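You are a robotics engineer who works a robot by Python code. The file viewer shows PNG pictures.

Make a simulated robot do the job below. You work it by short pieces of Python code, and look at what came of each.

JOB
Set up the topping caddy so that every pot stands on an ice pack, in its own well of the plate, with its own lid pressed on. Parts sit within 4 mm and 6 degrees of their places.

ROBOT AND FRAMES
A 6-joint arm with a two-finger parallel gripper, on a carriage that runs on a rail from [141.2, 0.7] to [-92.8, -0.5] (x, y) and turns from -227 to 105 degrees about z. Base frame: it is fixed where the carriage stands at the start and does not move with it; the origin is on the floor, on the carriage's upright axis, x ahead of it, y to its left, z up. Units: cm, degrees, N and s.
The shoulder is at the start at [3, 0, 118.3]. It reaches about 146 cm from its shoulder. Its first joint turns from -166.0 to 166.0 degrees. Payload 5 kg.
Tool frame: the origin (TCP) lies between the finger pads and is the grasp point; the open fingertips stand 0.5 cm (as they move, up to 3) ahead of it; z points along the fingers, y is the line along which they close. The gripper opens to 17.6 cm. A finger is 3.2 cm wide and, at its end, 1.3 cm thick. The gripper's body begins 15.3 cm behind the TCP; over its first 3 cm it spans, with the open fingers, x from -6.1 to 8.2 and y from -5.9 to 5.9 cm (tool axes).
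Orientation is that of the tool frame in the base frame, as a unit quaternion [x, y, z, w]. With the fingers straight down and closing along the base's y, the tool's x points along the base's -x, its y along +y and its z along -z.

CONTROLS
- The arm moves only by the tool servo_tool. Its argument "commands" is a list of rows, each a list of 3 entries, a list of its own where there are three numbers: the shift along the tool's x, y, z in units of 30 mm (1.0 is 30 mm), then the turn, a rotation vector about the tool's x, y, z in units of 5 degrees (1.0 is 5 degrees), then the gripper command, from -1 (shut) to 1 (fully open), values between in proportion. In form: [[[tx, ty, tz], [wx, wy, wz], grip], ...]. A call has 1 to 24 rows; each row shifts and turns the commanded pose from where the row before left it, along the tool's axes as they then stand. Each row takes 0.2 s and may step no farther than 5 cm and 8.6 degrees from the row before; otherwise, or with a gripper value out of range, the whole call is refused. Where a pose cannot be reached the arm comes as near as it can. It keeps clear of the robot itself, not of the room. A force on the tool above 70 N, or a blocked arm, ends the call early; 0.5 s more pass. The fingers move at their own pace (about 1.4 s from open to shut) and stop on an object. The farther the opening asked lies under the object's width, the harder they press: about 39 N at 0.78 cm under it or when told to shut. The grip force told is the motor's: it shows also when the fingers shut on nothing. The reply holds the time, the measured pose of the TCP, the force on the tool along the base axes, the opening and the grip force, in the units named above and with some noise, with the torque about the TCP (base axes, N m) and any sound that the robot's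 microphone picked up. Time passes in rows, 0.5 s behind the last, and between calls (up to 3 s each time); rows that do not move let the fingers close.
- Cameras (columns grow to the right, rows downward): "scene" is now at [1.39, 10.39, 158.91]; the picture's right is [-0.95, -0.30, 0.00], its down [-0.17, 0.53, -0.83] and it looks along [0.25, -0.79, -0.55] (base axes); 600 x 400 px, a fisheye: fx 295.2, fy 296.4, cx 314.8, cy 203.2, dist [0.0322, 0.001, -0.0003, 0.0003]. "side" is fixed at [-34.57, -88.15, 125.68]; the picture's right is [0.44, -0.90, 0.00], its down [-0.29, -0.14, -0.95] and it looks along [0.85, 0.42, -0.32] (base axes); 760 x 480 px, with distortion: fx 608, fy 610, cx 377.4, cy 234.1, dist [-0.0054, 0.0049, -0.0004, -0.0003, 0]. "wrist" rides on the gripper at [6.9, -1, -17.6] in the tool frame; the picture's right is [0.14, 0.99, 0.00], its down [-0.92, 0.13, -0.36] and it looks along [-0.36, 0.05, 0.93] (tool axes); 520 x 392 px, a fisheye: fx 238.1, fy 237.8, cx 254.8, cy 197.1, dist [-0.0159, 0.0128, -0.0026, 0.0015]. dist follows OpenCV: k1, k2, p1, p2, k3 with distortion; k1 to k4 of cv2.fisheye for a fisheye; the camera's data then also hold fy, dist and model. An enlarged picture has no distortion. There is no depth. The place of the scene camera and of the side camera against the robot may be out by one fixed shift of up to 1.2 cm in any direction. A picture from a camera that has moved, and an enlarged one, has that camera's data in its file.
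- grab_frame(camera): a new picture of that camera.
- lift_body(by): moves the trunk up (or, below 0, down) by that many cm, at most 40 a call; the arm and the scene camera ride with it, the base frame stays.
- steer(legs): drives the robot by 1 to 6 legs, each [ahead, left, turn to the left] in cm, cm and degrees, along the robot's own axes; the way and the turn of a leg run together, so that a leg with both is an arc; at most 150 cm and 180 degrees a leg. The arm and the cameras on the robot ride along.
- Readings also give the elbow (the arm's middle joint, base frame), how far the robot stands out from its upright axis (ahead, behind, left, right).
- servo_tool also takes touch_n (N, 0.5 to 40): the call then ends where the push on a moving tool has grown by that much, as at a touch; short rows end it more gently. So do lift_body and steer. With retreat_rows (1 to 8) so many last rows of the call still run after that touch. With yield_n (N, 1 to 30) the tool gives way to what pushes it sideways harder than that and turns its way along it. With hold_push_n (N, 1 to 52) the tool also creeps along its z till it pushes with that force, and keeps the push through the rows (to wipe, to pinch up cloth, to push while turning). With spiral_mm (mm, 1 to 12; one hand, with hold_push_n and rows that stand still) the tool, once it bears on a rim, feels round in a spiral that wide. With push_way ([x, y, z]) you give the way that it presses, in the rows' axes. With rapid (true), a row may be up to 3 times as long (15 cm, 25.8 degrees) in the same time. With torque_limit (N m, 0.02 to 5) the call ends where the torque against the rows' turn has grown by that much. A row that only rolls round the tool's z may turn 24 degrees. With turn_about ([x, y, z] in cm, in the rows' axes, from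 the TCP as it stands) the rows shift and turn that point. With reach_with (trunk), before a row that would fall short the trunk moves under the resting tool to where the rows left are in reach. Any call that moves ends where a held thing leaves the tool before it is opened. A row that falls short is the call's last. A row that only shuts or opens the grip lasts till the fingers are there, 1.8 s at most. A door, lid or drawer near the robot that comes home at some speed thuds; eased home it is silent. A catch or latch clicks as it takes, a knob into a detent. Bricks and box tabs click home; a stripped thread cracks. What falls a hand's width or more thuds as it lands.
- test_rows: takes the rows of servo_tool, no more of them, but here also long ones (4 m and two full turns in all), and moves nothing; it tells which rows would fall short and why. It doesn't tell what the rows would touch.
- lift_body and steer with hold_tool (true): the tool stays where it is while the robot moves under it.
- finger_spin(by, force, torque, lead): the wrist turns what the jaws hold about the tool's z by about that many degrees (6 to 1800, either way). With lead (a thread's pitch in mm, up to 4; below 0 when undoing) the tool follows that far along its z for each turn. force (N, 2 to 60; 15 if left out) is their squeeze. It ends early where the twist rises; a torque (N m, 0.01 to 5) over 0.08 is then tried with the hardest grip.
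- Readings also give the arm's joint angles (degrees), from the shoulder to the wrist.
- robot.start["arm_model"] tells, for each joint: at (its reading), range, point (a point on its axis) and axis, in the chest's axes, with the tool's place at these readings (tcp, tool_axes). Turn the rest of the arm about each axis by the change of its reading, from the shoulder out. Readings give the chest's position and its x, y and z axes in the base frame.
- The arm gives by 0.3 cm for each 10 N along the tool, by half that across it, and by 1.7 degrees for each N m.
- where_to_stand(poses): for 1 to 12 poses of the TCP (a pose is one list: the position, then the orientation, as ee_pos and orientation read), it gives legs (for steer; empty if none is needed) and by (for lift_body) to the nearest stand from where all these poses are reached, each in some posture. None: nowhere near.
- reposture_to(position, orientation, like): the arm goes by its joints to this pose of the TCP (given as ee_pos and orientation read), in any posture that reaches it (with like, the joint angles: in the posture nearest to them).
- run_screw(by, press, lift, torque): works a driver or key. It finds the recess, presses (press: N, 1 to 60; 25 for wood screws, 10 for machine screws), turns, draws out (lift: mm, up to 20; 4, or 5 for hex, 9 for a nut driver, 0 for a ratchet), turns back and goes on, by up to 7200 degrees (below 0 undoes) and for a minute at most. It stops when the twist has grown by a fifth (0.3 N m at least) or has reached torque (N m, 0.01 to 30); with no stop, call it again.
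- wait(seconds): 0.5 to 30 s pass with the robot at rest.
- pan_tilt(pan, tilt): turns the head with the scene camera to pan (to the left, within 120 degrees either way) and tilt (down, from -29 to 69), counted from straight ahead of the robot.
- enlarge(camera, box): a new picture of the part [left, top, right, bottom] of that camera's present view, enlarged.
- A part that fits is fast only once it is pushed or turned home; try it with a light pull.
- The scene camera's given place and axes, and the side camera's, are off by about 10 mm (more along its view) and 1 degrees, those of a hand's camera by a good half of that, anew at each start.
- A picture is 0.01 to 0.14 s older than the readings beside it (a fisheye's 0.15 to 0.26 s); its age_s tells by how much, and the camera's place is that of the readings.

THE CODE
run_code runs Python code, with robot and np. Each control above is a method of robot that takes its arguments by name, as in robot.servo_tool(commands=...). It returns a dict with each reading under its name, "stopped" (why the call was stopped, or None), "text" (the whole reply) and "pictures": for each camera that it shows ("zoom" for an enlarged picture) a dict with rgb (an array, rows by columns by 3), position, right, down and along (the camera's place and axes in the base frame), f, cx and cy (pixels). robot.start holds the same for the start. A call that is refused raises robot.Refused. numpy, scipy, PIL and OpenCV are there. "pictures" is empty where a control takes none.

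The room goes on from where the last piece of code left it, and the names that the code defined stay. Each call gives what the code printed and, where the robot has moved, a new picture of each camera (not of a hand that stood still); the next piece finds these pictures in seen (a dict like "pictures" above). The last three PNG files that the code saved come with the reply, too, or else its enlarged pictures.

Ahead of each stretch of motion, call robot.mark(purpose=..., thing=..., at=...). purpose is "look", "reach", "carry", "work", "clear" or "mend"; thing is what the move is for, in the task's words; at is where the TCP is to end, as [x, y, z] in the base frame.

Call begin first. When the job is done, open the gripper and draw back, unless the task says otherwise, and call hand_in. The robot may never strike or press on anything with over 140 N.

Request:
begin()

```text
The code runs in /workdir/runs/start0.
t: 0.0
ee_pos: [53.62, -29.67, 120.18]
orientation: [0.0, 1.0, -0.001, 0.0]
wrist_force: [0.8, 0.8, -1.0]
moment: [0.03, -0.01, 0.01]
grip_width: 17.62
grip_force: 0.1
joint angles: [30.4, 13.8, 0.0, 116.4, 0.0, 49.8, -30.4]
elbow: [20.02, -9.93, 180.39]
trunk travel left (down, up): [-15.0, 20.0]
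robot x, y, heading: [0.06, -0.02, -0.1]
stands out: [164.2, 115.9, 33.0, 41.7]
chest position: [-0.01, 0.04, 118.39]
chest axes: [[1.0, 0.0, 0.0], [0.0, 1.0, 0.0], [0.0, 0.0, 1.0]]
head pan, tilt: [-72.3, 33.6]
at 0 s; pictures: scene, wrist, side
```

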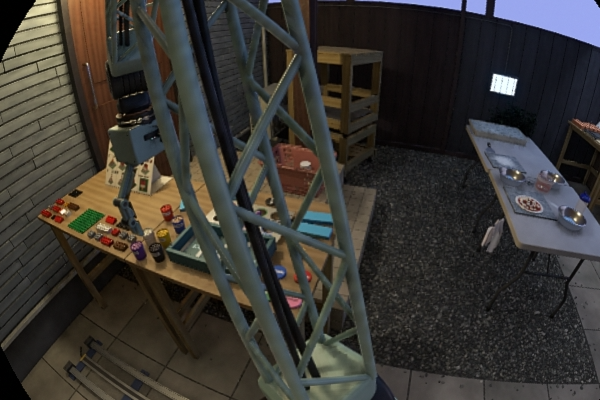

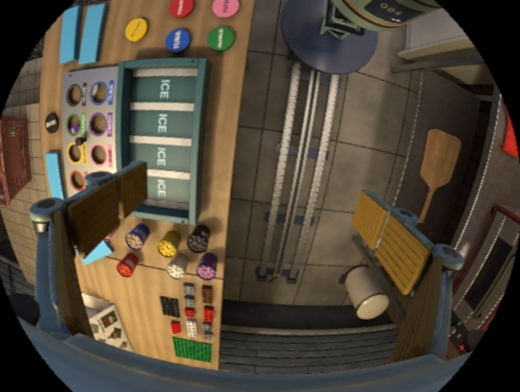

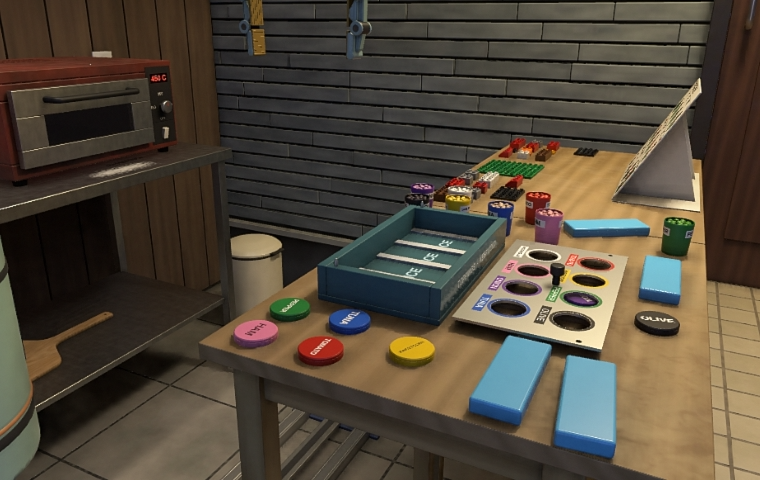

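```python
from PIL import Image
import json
print({k:v for k,v in robot.start.items() if k not in('pictures','text')})
for k,p in robot.start['pictures'].items():
    print(k,{a:b for a,b in p.items() if a!='rgb'})
def zoom(cam,box,name):
    r=robot.enlarge(camera=cam,box=box)
    p=r['pictures']['zoom']
    Image.fromarray(p['rgb']).save(name+'.png')
    print(name,p['rgb'].shape,{a:b for a,b in p.items() if a!='rgb'})
    return p
z1=zoom('side',[440,220,700,380],'z1')
z2=zoom('side',[380,160,700,280],'z2')
z3=zoom('side',[220,190,520,380],'z3')
```

```text
{'stopped': None, 't': 0.0, 'ee_pos': [53.62, -29.67, 120.18], 'orientation': [0.0, 1.0, -0.001, 0.0], 'wrist_force': [0.8, 0.8, -1.0], 'moment': [0.03, -0.01, 0.01], 'grip_width': 17.62, 'grip_force': 0.1, 'joint angles': [30.4, 13.8, 0.0, 116.4, 0.0, 49.8, -30.4], 'elbow': [20.02, -9.93, 180.39], 'trunk travel left (down, up)': [-15.0, 20.0], 'robot x, y, heading': [0.06, -0.02, -0.1], 'stands out': [164.2, 115.9, 33.0, 41.7], 'chest position': [-0.01, 0.04, 118.39], 'chest axes': [[1.0, 0.0, 0.0], [0.0, 1.0, 0.0], [0.0, 0.0, 1.0]], 'head pan, tilt': [-72.3, 33.6], 'arm_model': {'at': [30.36, 13.77, 0.0, 116.39, 0.0, 49.84, -30.36], 'range': [[-164.0, 164.0], [-84.0, 118.0], [0.0, 0.0], [2.0, 147.0], [-164.0, 164.0], [-115.0, 115.0], [-172.0, 172.0]], 'point': [[3.0, 0.0, -17.8], [3.0, 0.0, 0.0], [7.0, -2.34, 18.93], [20.11, -10.02, 62.02], [32.54, -17.31, 55.75], [53.63, -29.66, 35.13], [53.63, -29.66, 28.13]], 'axis': [[0.0, 0.0, -1.0], [0.5055, 0.8628, 0.0], [0.0, 0.0, 0.0], [0.5055, 0.8628, 0.0], [0.6594, -0.3863, -0.6449], [0.5055, 0.8628, 0.0], [0.0, 0.0, -1.0]], 'slides': [False, False, False, False, False, False, False], 'tcp': [53.63, -29.66, 1.83], 'tool_axes': [[-1.0, 0.0, 0.0], [0.0, 1.0, 0.0], [0.0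, 0.0, -1.0]]}}
scene {'position': array([  1.39,  10.39, 158.91]), 'right': array([-0.9524, -0.3048,  0.    ]), 'down': array([-0.1685,  0.5265, -0.8333]), 'along': array([ 0.254 , -0.7936, -0.5528]), 'f': 295.2, 'cx': 314.8, 'cy': 203.2, 'fy': 296.4, 'dist': array([ 0.0322,  0.001 , -0.0003,  0.0003]), 'model': 'fisheye', 'age_s': 0.216}
wrist {'position': array([ 46.73, -30.63, 137.62]), 'right': array([-1.370e-01,  9.906e-01,  4.000e-04]), 'down': array([0.924 , 0.1276, 0.3604]), 'along': array([ 0.3569,  0.0496, -0.9328]), 'f': 238.1, 'cx': 254.8, 'cy': 197.1, 'fy': 237.8, 'dist': array([-0.0159,  0.0128, -0.0026,  0.0015]), 'model': 'fisheye', 'age_s': 0.162}
side {'position': array([-34.57, -88.15, 125.68]), 'right': array([ 0.44 , -0.898,  0.   ]), 'down': array([-0.2916, -0.1429, -0.9458]), 'along': array([ 0.8493,  0.4162, -0.3248]), 'f': 608.0, 'cx': 377.4, 'cy': 234.1, 'fy': 610.0, 'dist': array([-0.0054,  0.0049, -0.0004, -0.0003,  0.    ]), 'model': 'radial', 'age_s': 0.08}
z1 (479, 760, 3) {'position': array([-34.57, -88.15, 125.68]), 'right': array([ 0.44 , -0.898,  0.   ]), 'down': array([-0.2916, -0.1429, -0.9458]), 'along': array([ 0.8493,  0.4162, -0.3248]), 'f': 1772.8, 'cx': -182.7, 'cy': 47.3, 'age_s': 0.08}
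z2 (479, 760, 3) {'position': array([-34.57, -88.15, 125.68]), 'right': array([ 0.44 , -0.898,  0.   ]), 'down': array([-0.2916, -0.1429, -0.9458]), 'along': array([ 0.8493,  0.4162, -0.3248]), 'f': 1441.6, 'cx': -6.3, 'cy': 272.6, 'age_s': 0.08}
z3 (479, 760, 3) {'position': array([-34.57, -88.15, 125.68]), 'right': array([ 0.44 , -0.898,  0.   ]), 'down': array([-0.2916, -0.1429, -0.9458]), 'along': array([ 0.8493,  0.4162, -0.3248]), 'f': 1536.4, 'cx': 398.5, 'cy': 111.0, 'age_s': 0.08}
at 0 s; pictures: z1.png, z2.png, z3.png
```

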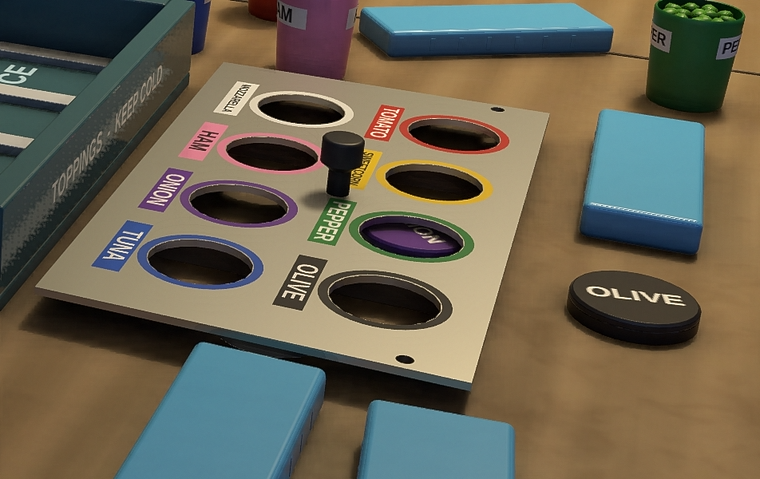

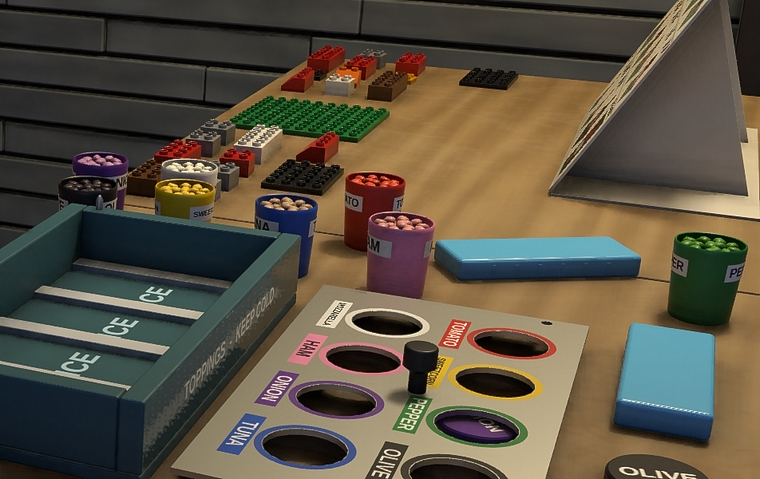

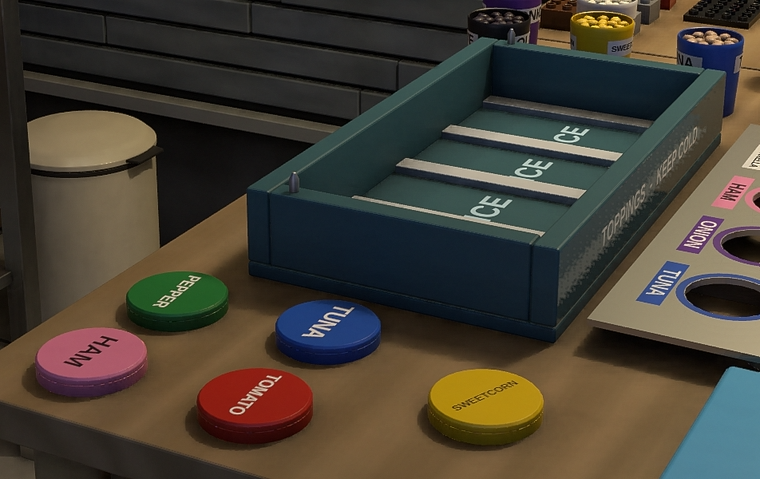

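```python
w1=zoom('wrist',[40,50,220,230],'w1')
w2=zoom('wrist',[50,0,250,100],'w2')
w3=zoom('wrist',[70,190,240,310],'w3')
```

```text
w1 (520, 520, 3) {'position': array([ 46.73, -30.63, 137.62]), 'right': array([-1.370e-01,  9.906e-01,  4.000e-04]), 'down': array([0.924 , 0.1276, 0.3604]), 'along': array([ 0.3569,  0.0496, -0.9328]), 'f': 357.1, 'cx': 572.8, 'cy': 420.9, 'age_s': 0.162}
w2 (520, 520, 3) {'position': array([ 46.73, -30.63, 137.62]), 'right': array([-1.370e-01,  9.906e-01,  4.000e-04]), 'down': array([0.924 , 0.1276, 0.3604]), 'along': array([ 0.3569,  0.0496, -0.9328]), 'f': 244.9, 'cx': 525.1, 'cy': 525.1, 'age_s': 0.162}
w3 (520, 520, 3) {'position': array([ 46.73, -30.63, 137.62]), 'right': array([-1.370e-01,  9.906e-01,  4.000e-04]), 'down': array([0.924 , 0.1276, 0.3604]), 'along': array([ 0.3569,  0.0496, -0.9328]), 'f': 497.4, 'cx': 550.9, 'cy': 100.8, 'age_s': 0.162}
at 0 s; pictures: w1.png, w2.png, w3.png
```

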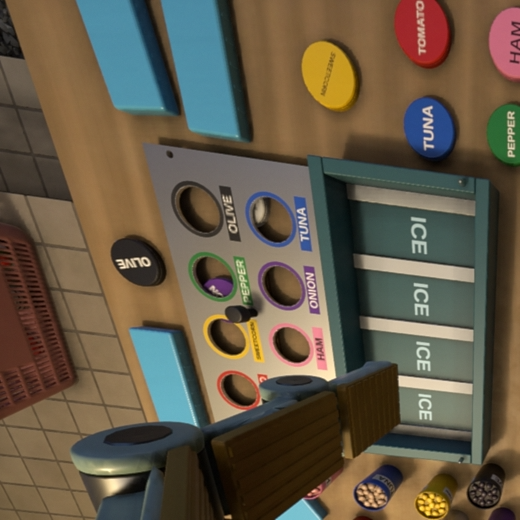

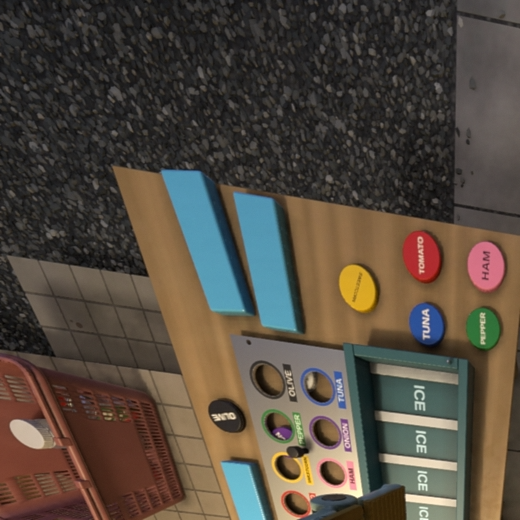

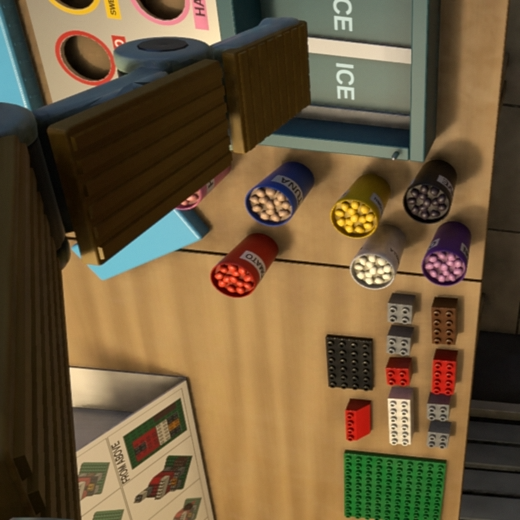

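```python
import cv2, time
from scipy.spatial.transform import Rotation as Rot
from scipy.optimize import least_squares
np.set_printoptions(precision=2,suppress=True,linewidth=160)
def camR(p): return np.array([p['right'],p['down'],p['along']],float).T
def ray(p,uv):
    uv=np.array(uv,float).reshape(-1,1,2)
    K=np.array([[p['f'],0,p['cx']],[0,p.get('fy',p['f']),p['cy']],[0,0,1]])
    m=p.get('model')
    if m=='fisheye': n=cv2.fisheye.undistortPoints(uv,K,np.array(p['dist'],float))
    elif m=='radial': n=cv2.undistortPoints(uv,K,np.array(p['dist'],float))
    else: n=cv2.undistortPoints(uv,K,None)
    n=n.reshape(-1,2); d=np.c_[n,np.ones(len(n))]@camR(p).T
    d/=np.linalg.norm(d,axis=1)[:,None]
    return d if len(d)>1 else d[0]
def proj(p,X):
    X=np.array(X,float).reshape(-1,3)
    c=(X-p['position'])@camR(p)
    m=p.get('model'); fy=p.get('fy',p['f'])
    if m=='fisheye':
        r=np.hypot(c[:,0],c[:,1]); th=np.arctan2(r,c[:,2]); k=p['dist']
        td=th*(1+k[0]*th**2+k[1]*th**4+k[2]*th**6+k[3]*th**8)
        x=c[:,0]/np.maximum(r,1e-9)*td; y=c[:,1]/np.maximum(r,1e-9)*td
    else:
        x=c[:,0]/c[:,2]; y=c[:,1]/c[:,2]
        if m=='radial':
            k1,k2,p1,p2,k3=p['dist']; r2=x*x+y*y; s=1+k1*r2+k2*r2**2+k3*r2**3
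            x,y=x*s+2*p1*x*y+p2*(r2+2*x*x), y*s+p1*(r2+2*y*y)+2*p2*x*y
    o=np.c_[x*p['f']+p['cx'],y*fy+p['cy']]
    return o if len(o)>1 else o[0]
def onz(p,uv,z):
    d=ray(p,uv)
    if d.ndim==1: return p['position']+d*(z-p['position'][2])/d[2]
    return p['position']+d*((z-p['position'][2])/d[:,2])[:,None]
def tri(obs):
    A=np.zeros((3,3)); b=np.zeros(3)
    for p,uv in obs:
        d=ray(p,uv); M=np.eye(3)-np.outer(d,d); A+=M; b+=M@p['position']
    X=np.linalg.solve(A,b)
    e=[np.linalg.norm(np.cross(X-p['position'],ray(p,uv))) for p,uv in obs]
    return X,np.round(e,2)
for n,o in dict(
 pin1=[(z3,(294,173)),(w1,(463,180))],
 pin2=[(z3,(511,29)),(w3,(395,157))],
 hole1=[(z1,(404,359)),(w1,(170,155))],
 platec=[(z1,(470,383)),(w1,(144,143))],
 knob=[(z1,(343,138)),(w1,(233,314))],
 tuna=[(z3,(328,324)),(w1,(427,127))],
 sweet=[(z3,(486,395)),(w1,(326,74))],
 olive=[(z1,(635,296)),(w1,(134,262))],
 ham=[(z3,(92,353)),(w2,(486,264))],
 tomatopot=[(z2,(375,180)),(w3,(235,278))],
 tunapot=[(z2,(286,203)),(w3,(270,204))],
 trayc=[(z3,(558,249)),(w1,(307,156))],
 ).items(): print(n,*tri(o))
s1=zoom('scene',[100,170,220,280],'s1')
s2=zoom('scene',[220,180,350,320],'s2')
z4=zoom('side',[440,310,660,470],'z4')
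```

```text
pin1 [ 38.57 -44.47  92.48] [0.86 0.86]
pin2 [ 73.2  -44.14  92.09] [1.05 1.05]
hole1 [ 39.4  -80.44  86.79] [0.48 0.48]
platec [ 38.58 -83.31  86.7 ] [0.52 0.52]
knob [ 56.72 -74.19  89.84] [0.66 0.66]
tuna [ 32.59 -50.23  86.58] [0.58 0.58]
sweet [ 29.18 -61.33  86.55] [0.5 0.5]
olive [ 52.35 -89.36  85.88] [0.56 0.56]
ham [ 23.78 -40.58  86.87] [0.67 0.67]
tomatopot [ 93.01 -63.05  90.59] [1.09 1.09]
tunapot [ 81.64 -57.98  90.88] [0.99 0.99]
trayc [ 38.16 -61.63  91.  ] [0.59 0.59]
s1 (600, 600, 3) {'position': array([  1.39,  10.39, 158.91]), 'right': array([-0.95, -0.3 ,  0.  ]), 'down': array([-0.17,  0.53, -0.83]), 'along': array([ 0.25, -0.79, -0.55]), 'f': 1071.8, 'cx': 955.6, 'cy': 201.6, 'age_s': 0.216}
s2 (600, 600, 3) {'position': array([  1.39,  10.39, 158.91]), 'right': array([-0.95, -0.3 ,  0.  ]), 'down': array([-0.17,  0.53, -0.83]), 'along': array([ 0.25, -0.79, -0.55]), 'f': 1180.1, 'cx': 431.4, 'cy': 95.2, 'age_s': 0.216}
z4 (479, 760, 3) {'position': array([-34.57, -88.15, 125.68]), 'right': array([ 0.44, -0.9 ,  0.  ]), 'down': array([-0.29, -0.14, -0.95]), 'along': array([ 0.85,  0.42, -0.32]), 'f': 1820.4, 'cx': -137.8, 'cy': -226.7, 'age_s': 0.08}
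at 0 s; pictures: s1.png, s2.png, z4.png
```

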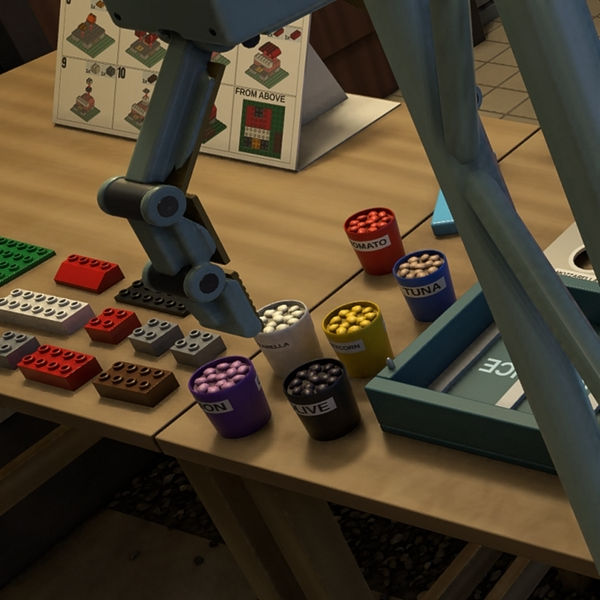

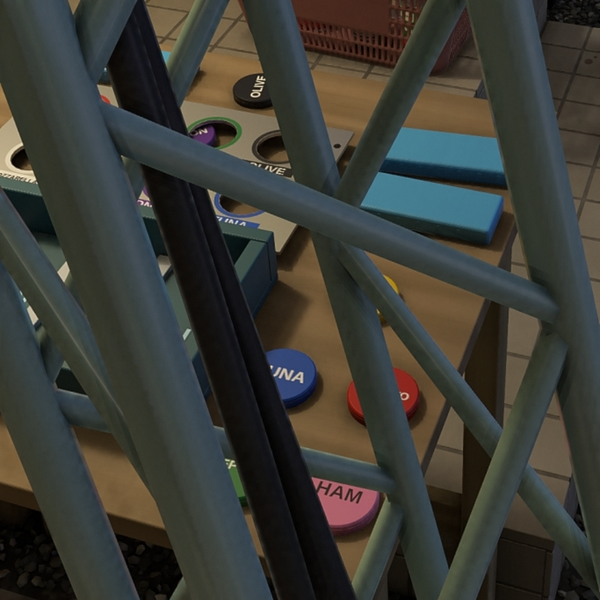

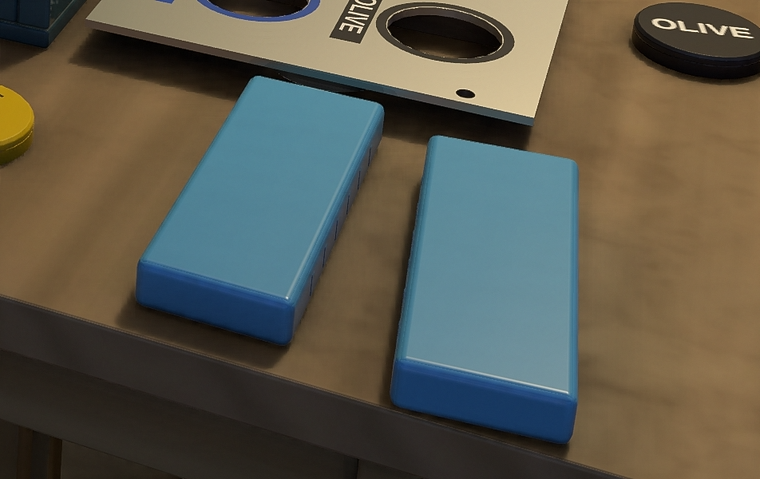

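```python
print('packA',onz(z4,[(252,77),(383,103),(290,300),(139,261)],86.9))
print('packB',onz(z4,[(431,136),(578,160),(575,396),(397,357)],86.9))
print('packC',onz(z1,[(601,110),(704,116),(701,226),(583,209)],86.9))
print('packD',onz(z1,[(361,8),(574,3),(612,32),(388,33)],86.9))
print('green',onz(z2,(710,244),90.5),'pink',onz(z2,(402,221),90.5))
def Rpsi(psi): return Rot.from_euler('z',psi,degrees=True)*Rot.from_quat([0,1,0,0])
def pose(p,psi): return list(map(float,p))+list(map(float,Rpsi(psi).as_quat()))
print(robot.where_to_stand(poses=[pose([82,-95,90],-90),pose([82,-95,102],-90),pose([93,-63,92],-90),pose([24,-40,89],-90),pose([26,-86,89],0)])['text'])
# store full-detail tiles of the present wrist view for later calibration
VIEWS={}
def state(r): return dict(pos=np.array(r['ee_pos'],float),R=Rot.from_quat(r['orientation']),w=r['grip_width'])
VIEWS['start']=dict(st=state(robot.start),wrist=robot.start['pictures']['wrist'],scene=robot.start['pictures']['scene'],side=robot.start['pictures']['side'],z=[w1,w2,w3])
r=robot.grab_frame(camera='wrist'); print(r.keys(), r['text'])
print({k:v for k,v in r['pictures']['wrist'].items() if k!='rgb'}, repr(r['pictures']['wrist']['position'].tolist()),r['pictures']['wrist']['right'].tolist())
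```

```text
packA [[ 37.34 -72.07  86.9 ]
 [ 37.53 -77.72  86.9 ]
 [ 21.7  -77.53  86.9 ]
 [ 21.64 -71.96  86.9 ]]
packB [[ 35.6  -80.05  86.9 ]
 [ 36.27 -85.73  86.9 ]
 [ 20.57 -87.21  86.9 ]
 [ 20.08 -81.57  86.9 ]]
packC [[ 77.3  -86.62  86.9 ]
 [ 78.95 -92.28  86.9 ]
 [ 61.35 -92.38  86.9 ]
 [ 60.97 -86.71  86.9 ]]
packD [[ 91.88 -69.78  86.9 ]
 [ 99.91 -83.45  86.9 ]
 [ 93.91 -86.33  86.9 ]
 [ 86.88 -72.47  86.9 ]]
green [ 88.86 -91.27  90.5 ] pink [ 84.45 -67.96  90.5 ]
legs: [[45.19, 0.23, 0.0]]
by: 0.0
dict_keys(['stopped', 'text', 'taken', 'pictures']) taken
{'position': array([ 46.73, -30.63, 137.62]), 'right': array([-0.14,  0.99,  0.  ]), 'down': array([0.92, 0.13, 0.36]), 'along': array([ 0.36,  0.05, -0.93]), 'f': 238.1, 'cx': 254.8, 'cy': 197.1, 'fy': 237.8, 'dist': array([-0.02,  0.01, -0.  ,  0.  ]), 'model': 'fisheye', 'age_s': 0.162} [46.73, -30.63, 137.62] [-0.137, 0.9906, 0.0004]
at 0 s; pictures: scene, wrist, side
```

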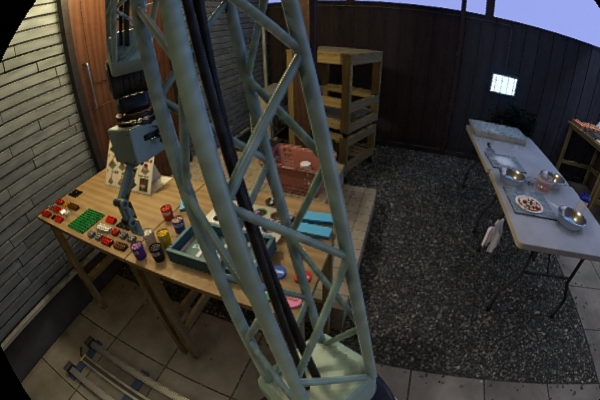

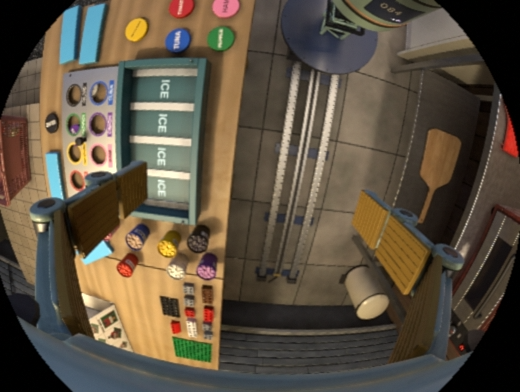

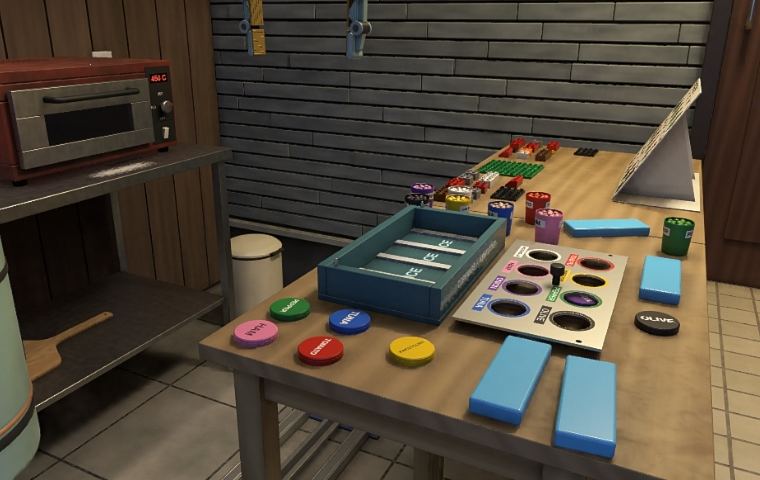

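```python
def tiles(cam,boxes):
    out=[]
    for b in boxes:
        out.append(robot.enlarge(camera=cam,box=[int(x) for x in b])['pictures']['zoom'])
    return out
def gridboxes(x0,y0,x1,y1,nx,ny):
    xs=np.linspace(x0,x1,nx+1); ys=np.linspace(y0,y1,ny+1)
    return [[xs[i],ys[j],xs[i+1],ys[j+1]] for i in range(nx) for j in range(ny)]
t0=time.time()
VIEWS['start']['tiles']=tiles('wrist',gridboxes(40,0,250,360,2,4))
print(time.time()-t0,[ (t['rgb'].shape,t['f']) for t in VIEWS['start']['tiles']])
VIEWS['start']['fing']=tiles('wrist',[[60,140,180,260],[340,170,460,290]])
t0=time.time()
SIDE0=tiles('side',gridboxes(220,170,720,470,3,3)); print(time.time()-t0)
Image.fromarray(np.hstack([t['rgb'] for t in VIEWS['start']['fing']])).save('a.png')
p=zoom('side',[440,290,620,370],'b')
```

```text
15.627909183502197 [((520, 520, 3), 321.8), ((520, 520, 3), 557.5), ((520, 520, 3), 615.2), ((520, 520, 3), 288.9), ((520, 520, 3), 698.4), ((520, 520, 3), 998.5), ((520, 520, 3), 1045.7), ((520, 520, 3), 880.9)]
15.980868816375732
b (479, 760, 3) {'position': array([-34.57, -88.15, 125.68]), 'right': array([ 0.44, -0.9 ,  0.  ]), 'down': array([-0.29, -0.14, -0.95]), 'along': array([ 0.85,  0.42, -0.32]), 'f': 2561.2, 'cx': -263.9, 'cy': -163.8, 'age_s': 0.08}
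at 0 s; pictures: a.png, b.png
```

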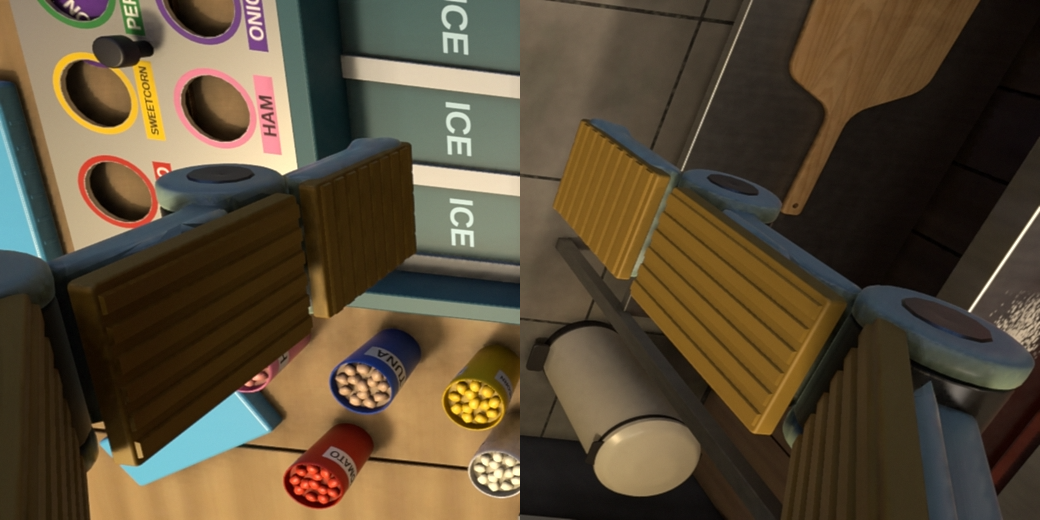

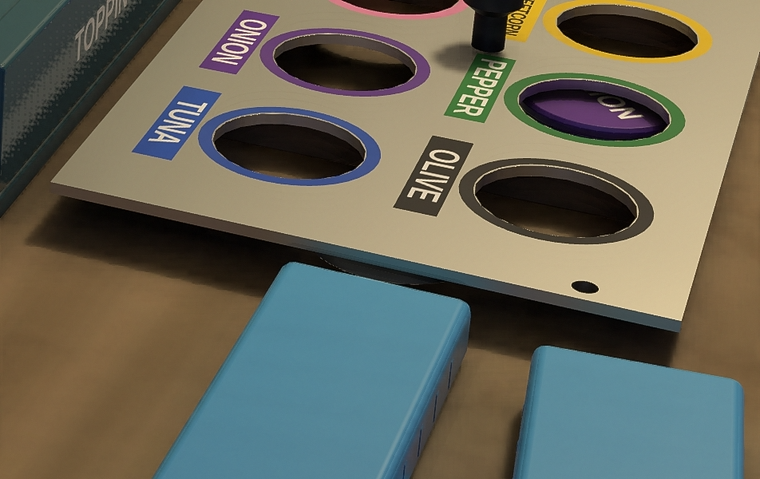

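```python
robot.mark(purpose='reach',thing='ice pack',at=[98.6,-29.5,120.2])
r=robot.steer(legs=[[45,0.23,0]])
print(r['text'])
LAST=r
```

```text
t: 2.9
ee_pos: [98.01, -29.12, 120.24]
orientation: [-0.004, 1.0, 0.0, -0.002]
wrist_force: [-0.6, 0.3, 0.3]
moment: [0.0, 0.0, -0.02]
grip_width: 17.62
grip_force: 0.0
joint angles: [30.3, 13.8, 0.0, 116.4, -0.1, 49.9, -30.3]
elbow: [64.31, -9.62, 180.18]
trunk travel left (down, up): [-15.0, 20.0]
robot x, y, heading: [44.33, 0.12, 0.6]
stands out: [120.0, 160.1, 33.0, 41.7]
chest position: [44.12, 0.28, 118.27]
chest axes: [[1.0, 0.0071, 0.0], [-0.0071, 1.0, 0.0], [0.0, 0.0, 1.0]]
head pan, tilt: [-72.3, 33.6]
at 3 s; pictures: scene, wrist, side
```

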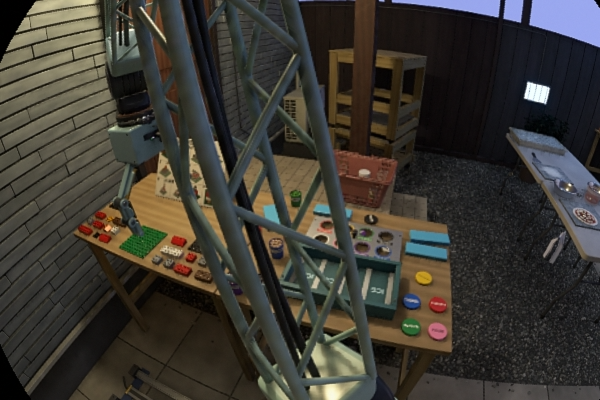

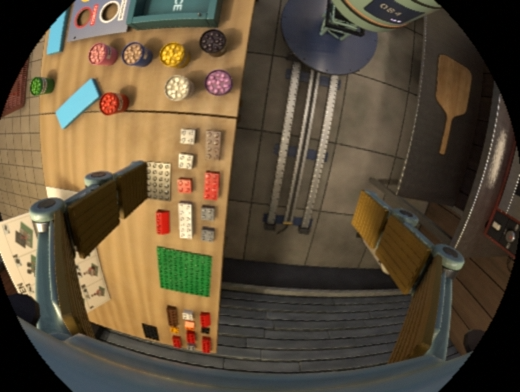

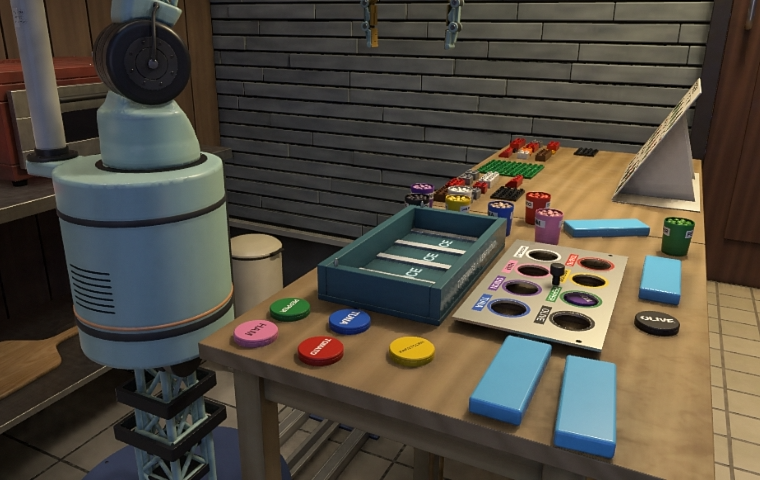

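```python
VIEWS['v1']=dict(st=state(r),wrist=seen['wrist'],scene=seen['scene'])
VIEWS['v1']['tiles']=tiles('wrist',[[20,50,140,140],[120,10,240,110],[140,110,240,250],[60,0,160,70]])
VIEWS['v1']['stiles']=tiles('scene',[[250,170,360,280],[350,190,460,350]])
Image.fromarray(np.hstack([t['rgb'] for t in VIEWS['v1']['tiles'][:2]])).save('a.png')
Image.fromarray(np.hstack([t['rgb'] for t in VIEWS['v1']['tiles'][2:]])).save('b.png')
Image.fromarray(np.hstack([t['rgb'] for t in VIEWS['v1']['stiles']])).save('c.png')
for k in ('start','v1'):
    v=VIEWS[k]; st=v['st']; p=v['wrist']
    print(st['R'].inv().apply(p['position']-st['pos']), (st['R'].inv().as_matrix()@camR(p)).round(4).tolist())
```

```text
[  6.89  -0.99 -17.44] [[0.137, -0.924, -0.3569], [0.9906, 0.1269, 0.0515], [-0.0024, -0.3607, 0.9327]]
[  6.98  -0.89 -17.39] [[0.1366, -0.9227, -0.3606], [0.9906, 0.1277, 0.0481], [0.0017, -0.3638, 0.9315]]
at 3 s; pictures: a.png, b.png, c.png
```

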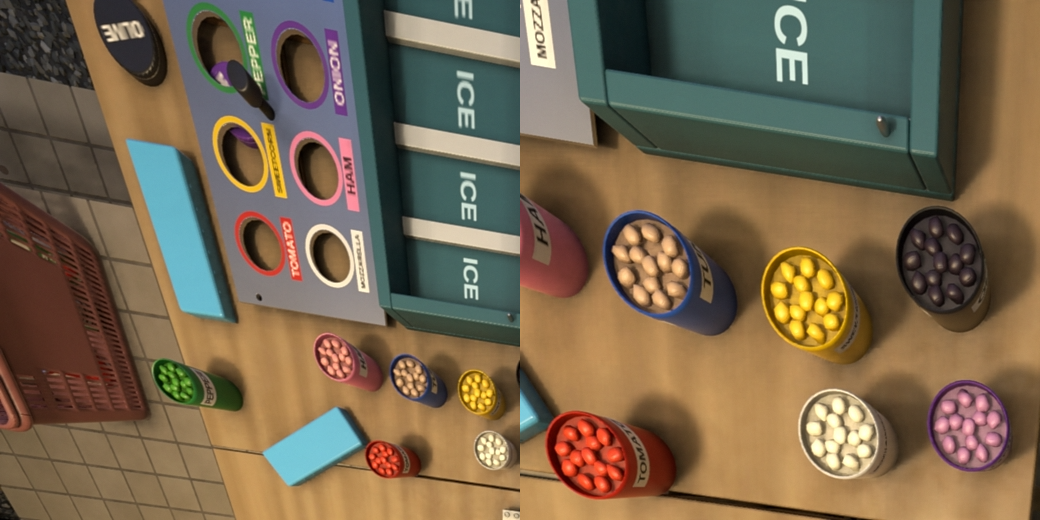

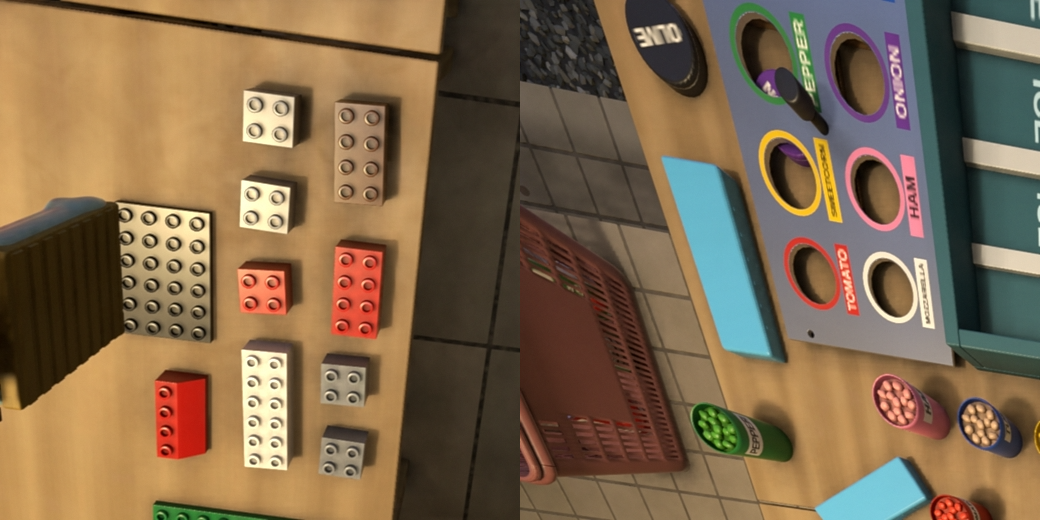

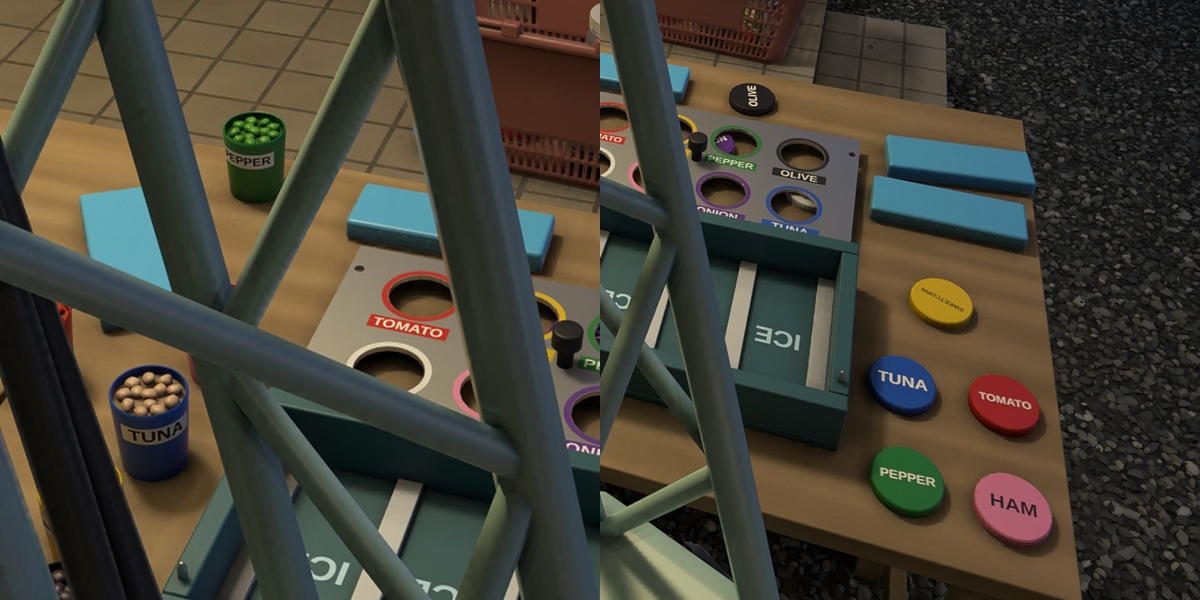

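```python
p0=VIEWS['start']['wrist']
R_TC=Rpsi(0).inv().as_matrix()@camR(p0)          # camera axes in tool frame (as given)
T_TC=Rpsi(0).inv().apply(p0['position']-np.array([53.62,-29.66,120.2]))
print(T_TC)
def orthon(M):
    u,s,vt=np.linalg.svd(M); return u@vt
R_TC=orthon(R_TC)
def tool_of(p):
    Rt=orthon(camR(p))@R_TC.T
    return p['position']-Rt@T_TC, Rot.from_matrix(Rt)
def psi_of(R):
    M=R.as_matrix(); return np.degrees(np.arctan2(-M[1,0],-M[0,0]))
def tilt_of(R): return np.degrees(R.as_matrix()[:2,2])
tp,tR=tool_of(VIEWS['v1']['wrist']); print(tp,psi_of(tR),tilt_of(tR))
CAL={'wrist':np.zeros(6),'side':np.zeros(6),'scene':np.zeros(6)}  # [shift cm, rotvec deg] in camera axes
def corr(p,cam='wrist',c=None):
    c=CAL[cam] if c is None else c
    R=orthon(camR(p)); q=dict(p)
    q['position']=p['position']+R@c[:3]
    R2=R@Rot.from_rotvec(np.radians(c[3:])).as_matrix()
    q['right'],q['down'],q['along']=R2[:,0],R2[:,1],R2[:,2]
    return q
def ortho(pics,z,box,res=0.05,cam='wrist',grid=0):
    # top view: columns = +x, rows = -y ; box=[x0,x1,y0,y1]; z number or function(x,y)
    x0,x1,y0,y1=box
    xs=np.arange(x0,x1,res); ys=np.arange(y1,y0,-res)
    X,Y=np.meshgrid(xs,ys); Z=z(X,Y) if callable(z) else np.full(X.shape,float(z))
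    P=np.c_[X.ravel(),Y.ravel(),Z.ravel()]
    out=np.zeros(X.shape+(3,),np.uint8)
    for p in sorted(pics,key=lambda p:(p.get('model') is None,p['f'])):
        q=corr(p,cam); uv=proj(q,P).reshape(X.shape+(2,)).astype(np.float32)
        h,w=p['rgb'].shape[:2]
        ok=(uv[...,0]>=1)&(uv[...,0]<w-2)&(uv[...,1]>=1)&(uv[...,1]<h-2)&(((P-q['position'])@q['along']).reshape(X.shape)>0)
        im=cv2.remap(p['rgb'],uv[...,0],uv[...,1],cv2.INTER_CUBIC)
        out[ok]=im[ok]
    if grid: out=drawgrid(out,box,res,grid)
    return out
def drawgrid(out,box,res,grid):
    x0,x1,y0,y1=box; out=out.copy()
    for x in np.arange(np.ceil(x0/grid)*grid,x1,grid):
        u=int(round((x-x0)/res)); cv2.line(out,(u,0),(u,8),(255,255,255),1); cv2.putText(out,'%g'%x,(u+2,20),0,0.4,(255,255,255),1)
        for y in np.arange(np.ceil(y0/grid)*grid,y1,grid):
            v=int(round((y1-y)/res)); cv2.drawMarker(out,(u,v),(255,255,255),cv2.MARKER_CROSS,5,1)
    for y in np.arange(np.ceil(y0/grid)*grid,y1,grid):
        v=int(round((y1-y)/res)); cv2.putText(out,'%g'%y,(2,v-2),0,0.4,(255,255,255),1)
    return out
def save(im,n): Image.fromarray(im).save(n+'.png')
def pics(k): return [VIEWS[k]['wrist']]+VIEWS[k].get('tiles',[])
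box=[15,105,-100,-32]
save(ortho(pics('start'),86.9,box,0.09,grid=5),'a')
save(ortho(pics('v1'),86.9,box,0.09,grid=5),'b')
```

```text
[  6.89  -0.97 -17.42]
[ 97.99 -29.07 120.24] 0.43385916275642 [-0.   -0.08]
at 3 s; pictures: a.png, b.png
```

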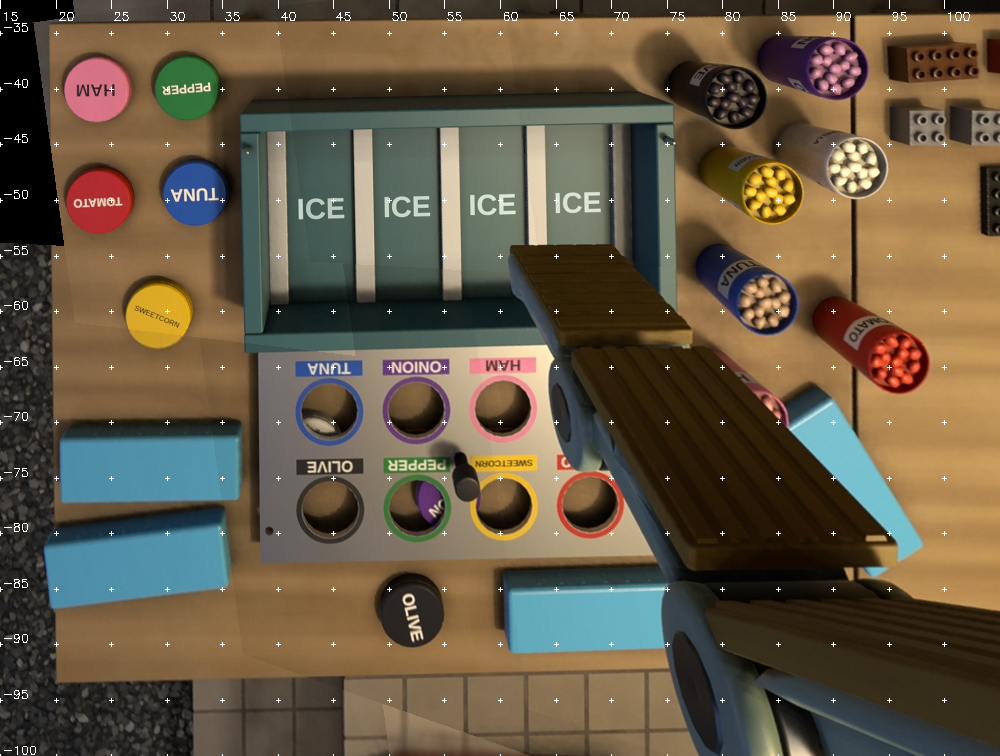

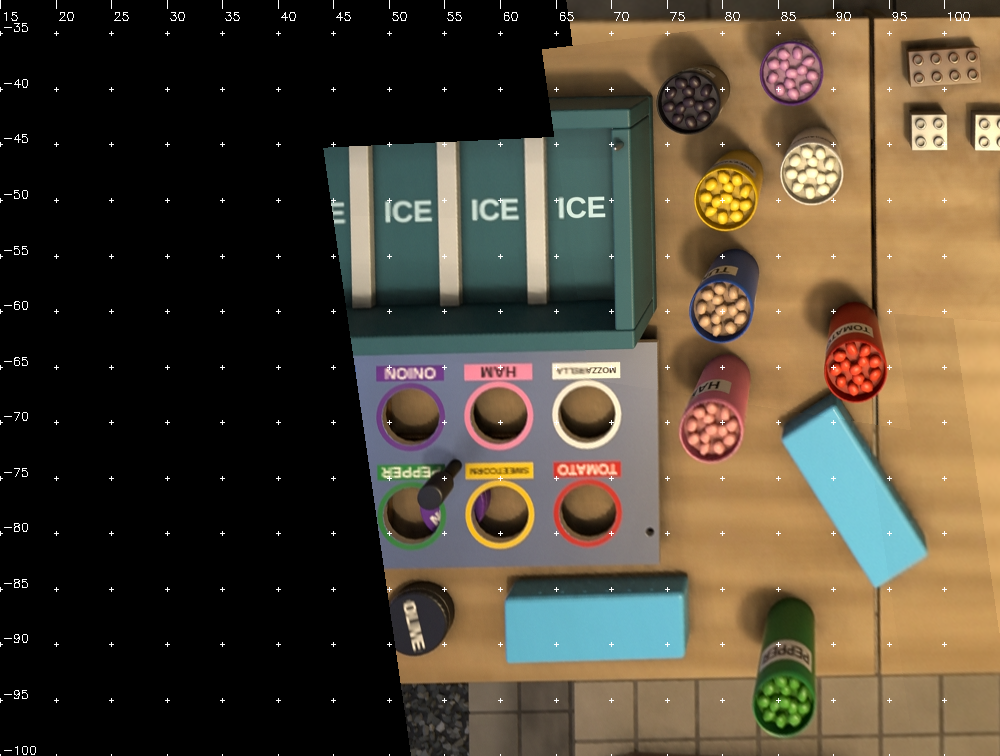

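```python
print('stand corner',onz(z2,[(549,194),(750,200),(758,218)],85))
def gcmd(w): return float(np.clip(w/8.8-1,-1,1))
def rounded(pts,rad):
    pts=[np.array(p,float) for p in pts]; out=[pts[0]]
    for i in range(1,len(pts)-1):
        a,b,c=pts[i-1],pts[i],pts[i+1]
        la,lc=np.linalg.norm(b-a),np.linalg.norm(c-b)
        r=rad[i-1] if hasattr(rad,'__len__') else rad
        ra=min(r,la*(1 if i==1 else .5)); rc=min(r,lc*(1 if i==len(pts)-2 else .5))
        s=b+(a-b)/la*ra; e=b+(c-b)/lc*rc
        for t in np.linspace(0,1,25): out.append((1-t)**2*s+2*t*(1-t)*b+t*t*e)
    out.append(pts[-1]); return np.array(out)
def smooth(t): t=np.clip(t,0,1); return t*t*(3-2*t)
def prof(t,a=0.25):
    t=np.clip(t,0,1); v=1/(1-a)
    return np.where(t<a,v*t*t/(2*a),np.where(t>1-a,1-v*(1-t)**2/(2*a),v*(t-a/2)))
CUR={}
def sync(pic=None):
    p=robot.grab_frame(camera='wrist')['pictures']['wrist'] if pic is None else pic
    CUR['meas'],CUR['Rmeas']=tool_of(p); return p
def plan(pts,R1,w1=None,rad=6,v=4.2,turn=(0,1),gr=(0,1),n=None,dpsi=None):
    P0,R0,w0=CUR['p'],CUR['R'],CUR['w']; w1=w0 if w1 is None else w1
    C=rounded([P0]+list(pts),rad); s=np.r_[0,np.cumsum(np.linalg.norm(np.diff(C,axis=0),axis=1))]
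    if dpsi is None: dpsi=(psi_of(R1)-psi_of(R0)+180)%360-180
    res=(Rot.from_euler('z',dpsi,degrees=True)*R0).inv()*R1; rv=res.as_rotvec()
    for N in range(n or 2,80):
        t=np.arange(N+1)/N; u=prof(t)
        P=np.array([np.interp(u*s[-1],s,C[:,k]) for k in range(3)]).T
        f=prof((t-turn[0])/(turn[1]-turn[0]),0.2)
        Rs=[Rot.from_euler('z',dpsi*x,degrees=True)*R0*Rot.from_rotvec(rv*x) for x in f]
        st=np.linalg.norm(np.diff(P,axis=0),axis=1).max()
        an=max(np.degrees((Rs[i].inv()*Rs[i+1]).magnitude()) for i in range(N))
        if st<=v and an<=8.4: break
    g=np.clip((t-gr[0])/(gr[1]-gr[0]),0,1); W=w0+(w1-w0)*g
    rows=[]
    for i in range(N):
        d=Rs[i].inv().apply(P[i+1]-P[i])/3; w=np.degrees((Rs[i].inv()*Rs[i+1]).as_rotvec())/5
        rows.append([[float(x) for x in d],[float(x) for x in w],gcmd(W[i+1])])
    return rows,P,Rs,W
def brief(r):
    print('t',r['t'],'pos',r['ee_pos'],'F',r['wrist_force'],'M',r['moment'],'w',r['grip_width'],'gf',r['grip_force'],'J',r['joint angles'],'stopped',r['stopped'])
    extra=[l for l in r['text'].split('\n') if l.split(':')[0] not in('t','ee_pos','orientation','wrist_force','moment','grip_width','grip_force','joint angles','elbow','trunk travel left (down, up)','robot x, y, heading','stands out','chest position','chest axes','head pan, tilt')]
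    if extra: print('  >>',extra)
def run(pl,**kw):
    global LAST
    rows,P,Rs,W=pl
    k=int(np.ceil(len(rows)/24)); cuts=np.linspace(0,len(rows),k+1).astype(int)
    for a,b in zip(cuts[:-1],cuts[1:]):
        r=robot.servo_tool(commands=rows[a:b],**kw); LAST=r
        CUR['p'],CUR['R'],CUR['w']=P[b],Rs[b],W[b]
        if r['stopped']: break
    brief(r)
    pic=sync(r['pictures'].get('wrist'))
    print('  cmd',CUR['p'],'%.2f'%psi_of(CUR['R']),'meas',CUR['meas'],'%.2f'%psi_of(CUR['Rmeas']),tilt_of(CUR['Rmeas']),'rows',len(rows))
    return r
sync(VIEWS['v1']['wrist']); CUR['p']=CUR['meas'].copy(); CUR['R']=CUR['Rmeas']; CUR['w']=17.6
pl=plan([[92,-74,104],[91.9,-76.6,99]],Rpsi(-58),8.5,rad=10,v=4.6,gr=(0.2,0.8))
print(len(pl[0]),robot.test_rows(commands=pl[0])['text'])
robot.mark(purpose='reach',thing='ice pack',at=[91.9,-76.6,99])
r=run(pl)
```

```text
stand corner [[119.48 -76.52  85.  ]
 [126.12 -95.15  85.  ]
 [119.38 -95.82  85.  ]]
16 every row is in reach
t 6.5 pos [92.05, -76.44, 98.75] F [1.3, 0.0, -0.6] M [-0.05, -0.01, 0.0] w 8.54 gf 0.1 J [60.2, 46.9, 0.0, 83.9, -0.1, 49.5, -1.8] stopped None
  >> ["joints allow a turn about the tool's z of: [170.0, -170.0]"]
  cmd [ 91.9 -76.6  99. ] -58.00 meas [ 91.99 -76.45  98.8 ] -57.79 [-0.21  0.1 ] rows 16
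at 6 s; pictures: scene, wrist, side
```

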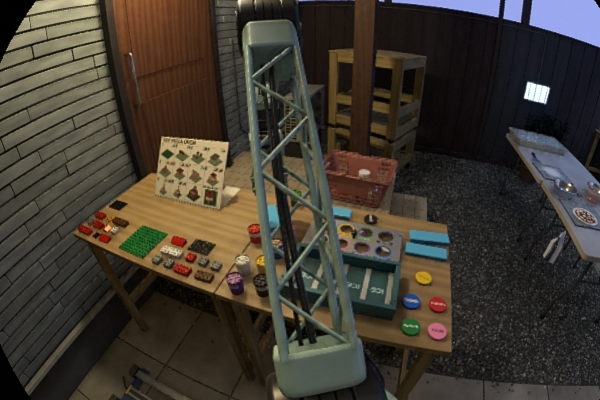

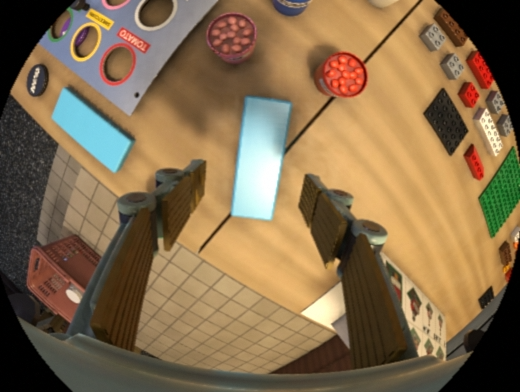

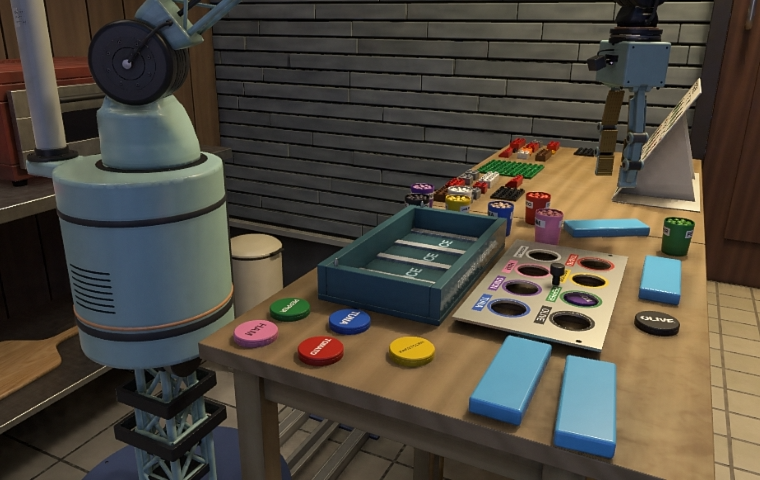

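```python
def snap(name,boxes,show=True):
    p=sync()
    VIEWS[name]=dict(wrist=p,tiles=tiles('wrist',boxes),tool=tool_of(p),w=LAST['grip_width'],st=state(LAST))
    return VIEWS[name]
v=snap('v2',[[40,0,190,120],[180,0,380,130],[180,90,340,230],[40,70,160,190],[400,0,520,200]])
print(v['tool'][0],[tool_of(t)[0] for t in v['tiles']])
zs=zoom('side',[570,90,680,190],'a'); v['side']=zs
save(np.hstack([v['tiles'][0]['rgb'],v['tiles'][2]['rgb']]),'b')
save(ortho(pics('v2'),86.9,[45,110,-100,-50],0.07,grid=5),'c')
```

```text
[ 91.99 -76.45  98.8 ] [array([ 91.99, -76.45,  98.8 ]), array([ 91.99, -76.45,  98.8 ]), array([ 91.99, -76.45,  98.8 ]), array([ 91.99, -76.45,  98.8 ]), array([ 91.99, -76.45,  98.8 ])]
a (479, 760, 3) {'position': array([-34.57, -88.15, 125.68]), 'right': array([ 0.44, -0.9 ,  0.  ]), 'down': array([-0.29, -0.14, -0.95]), 'along': array([ 0.85,  0.42, -0.32]), 'f': 2919.2, 'cx': -810.5, 'cy': 690.1, 'age_s': 0.091}
at 6 s; pictures: a.png, b.png, c.png
```

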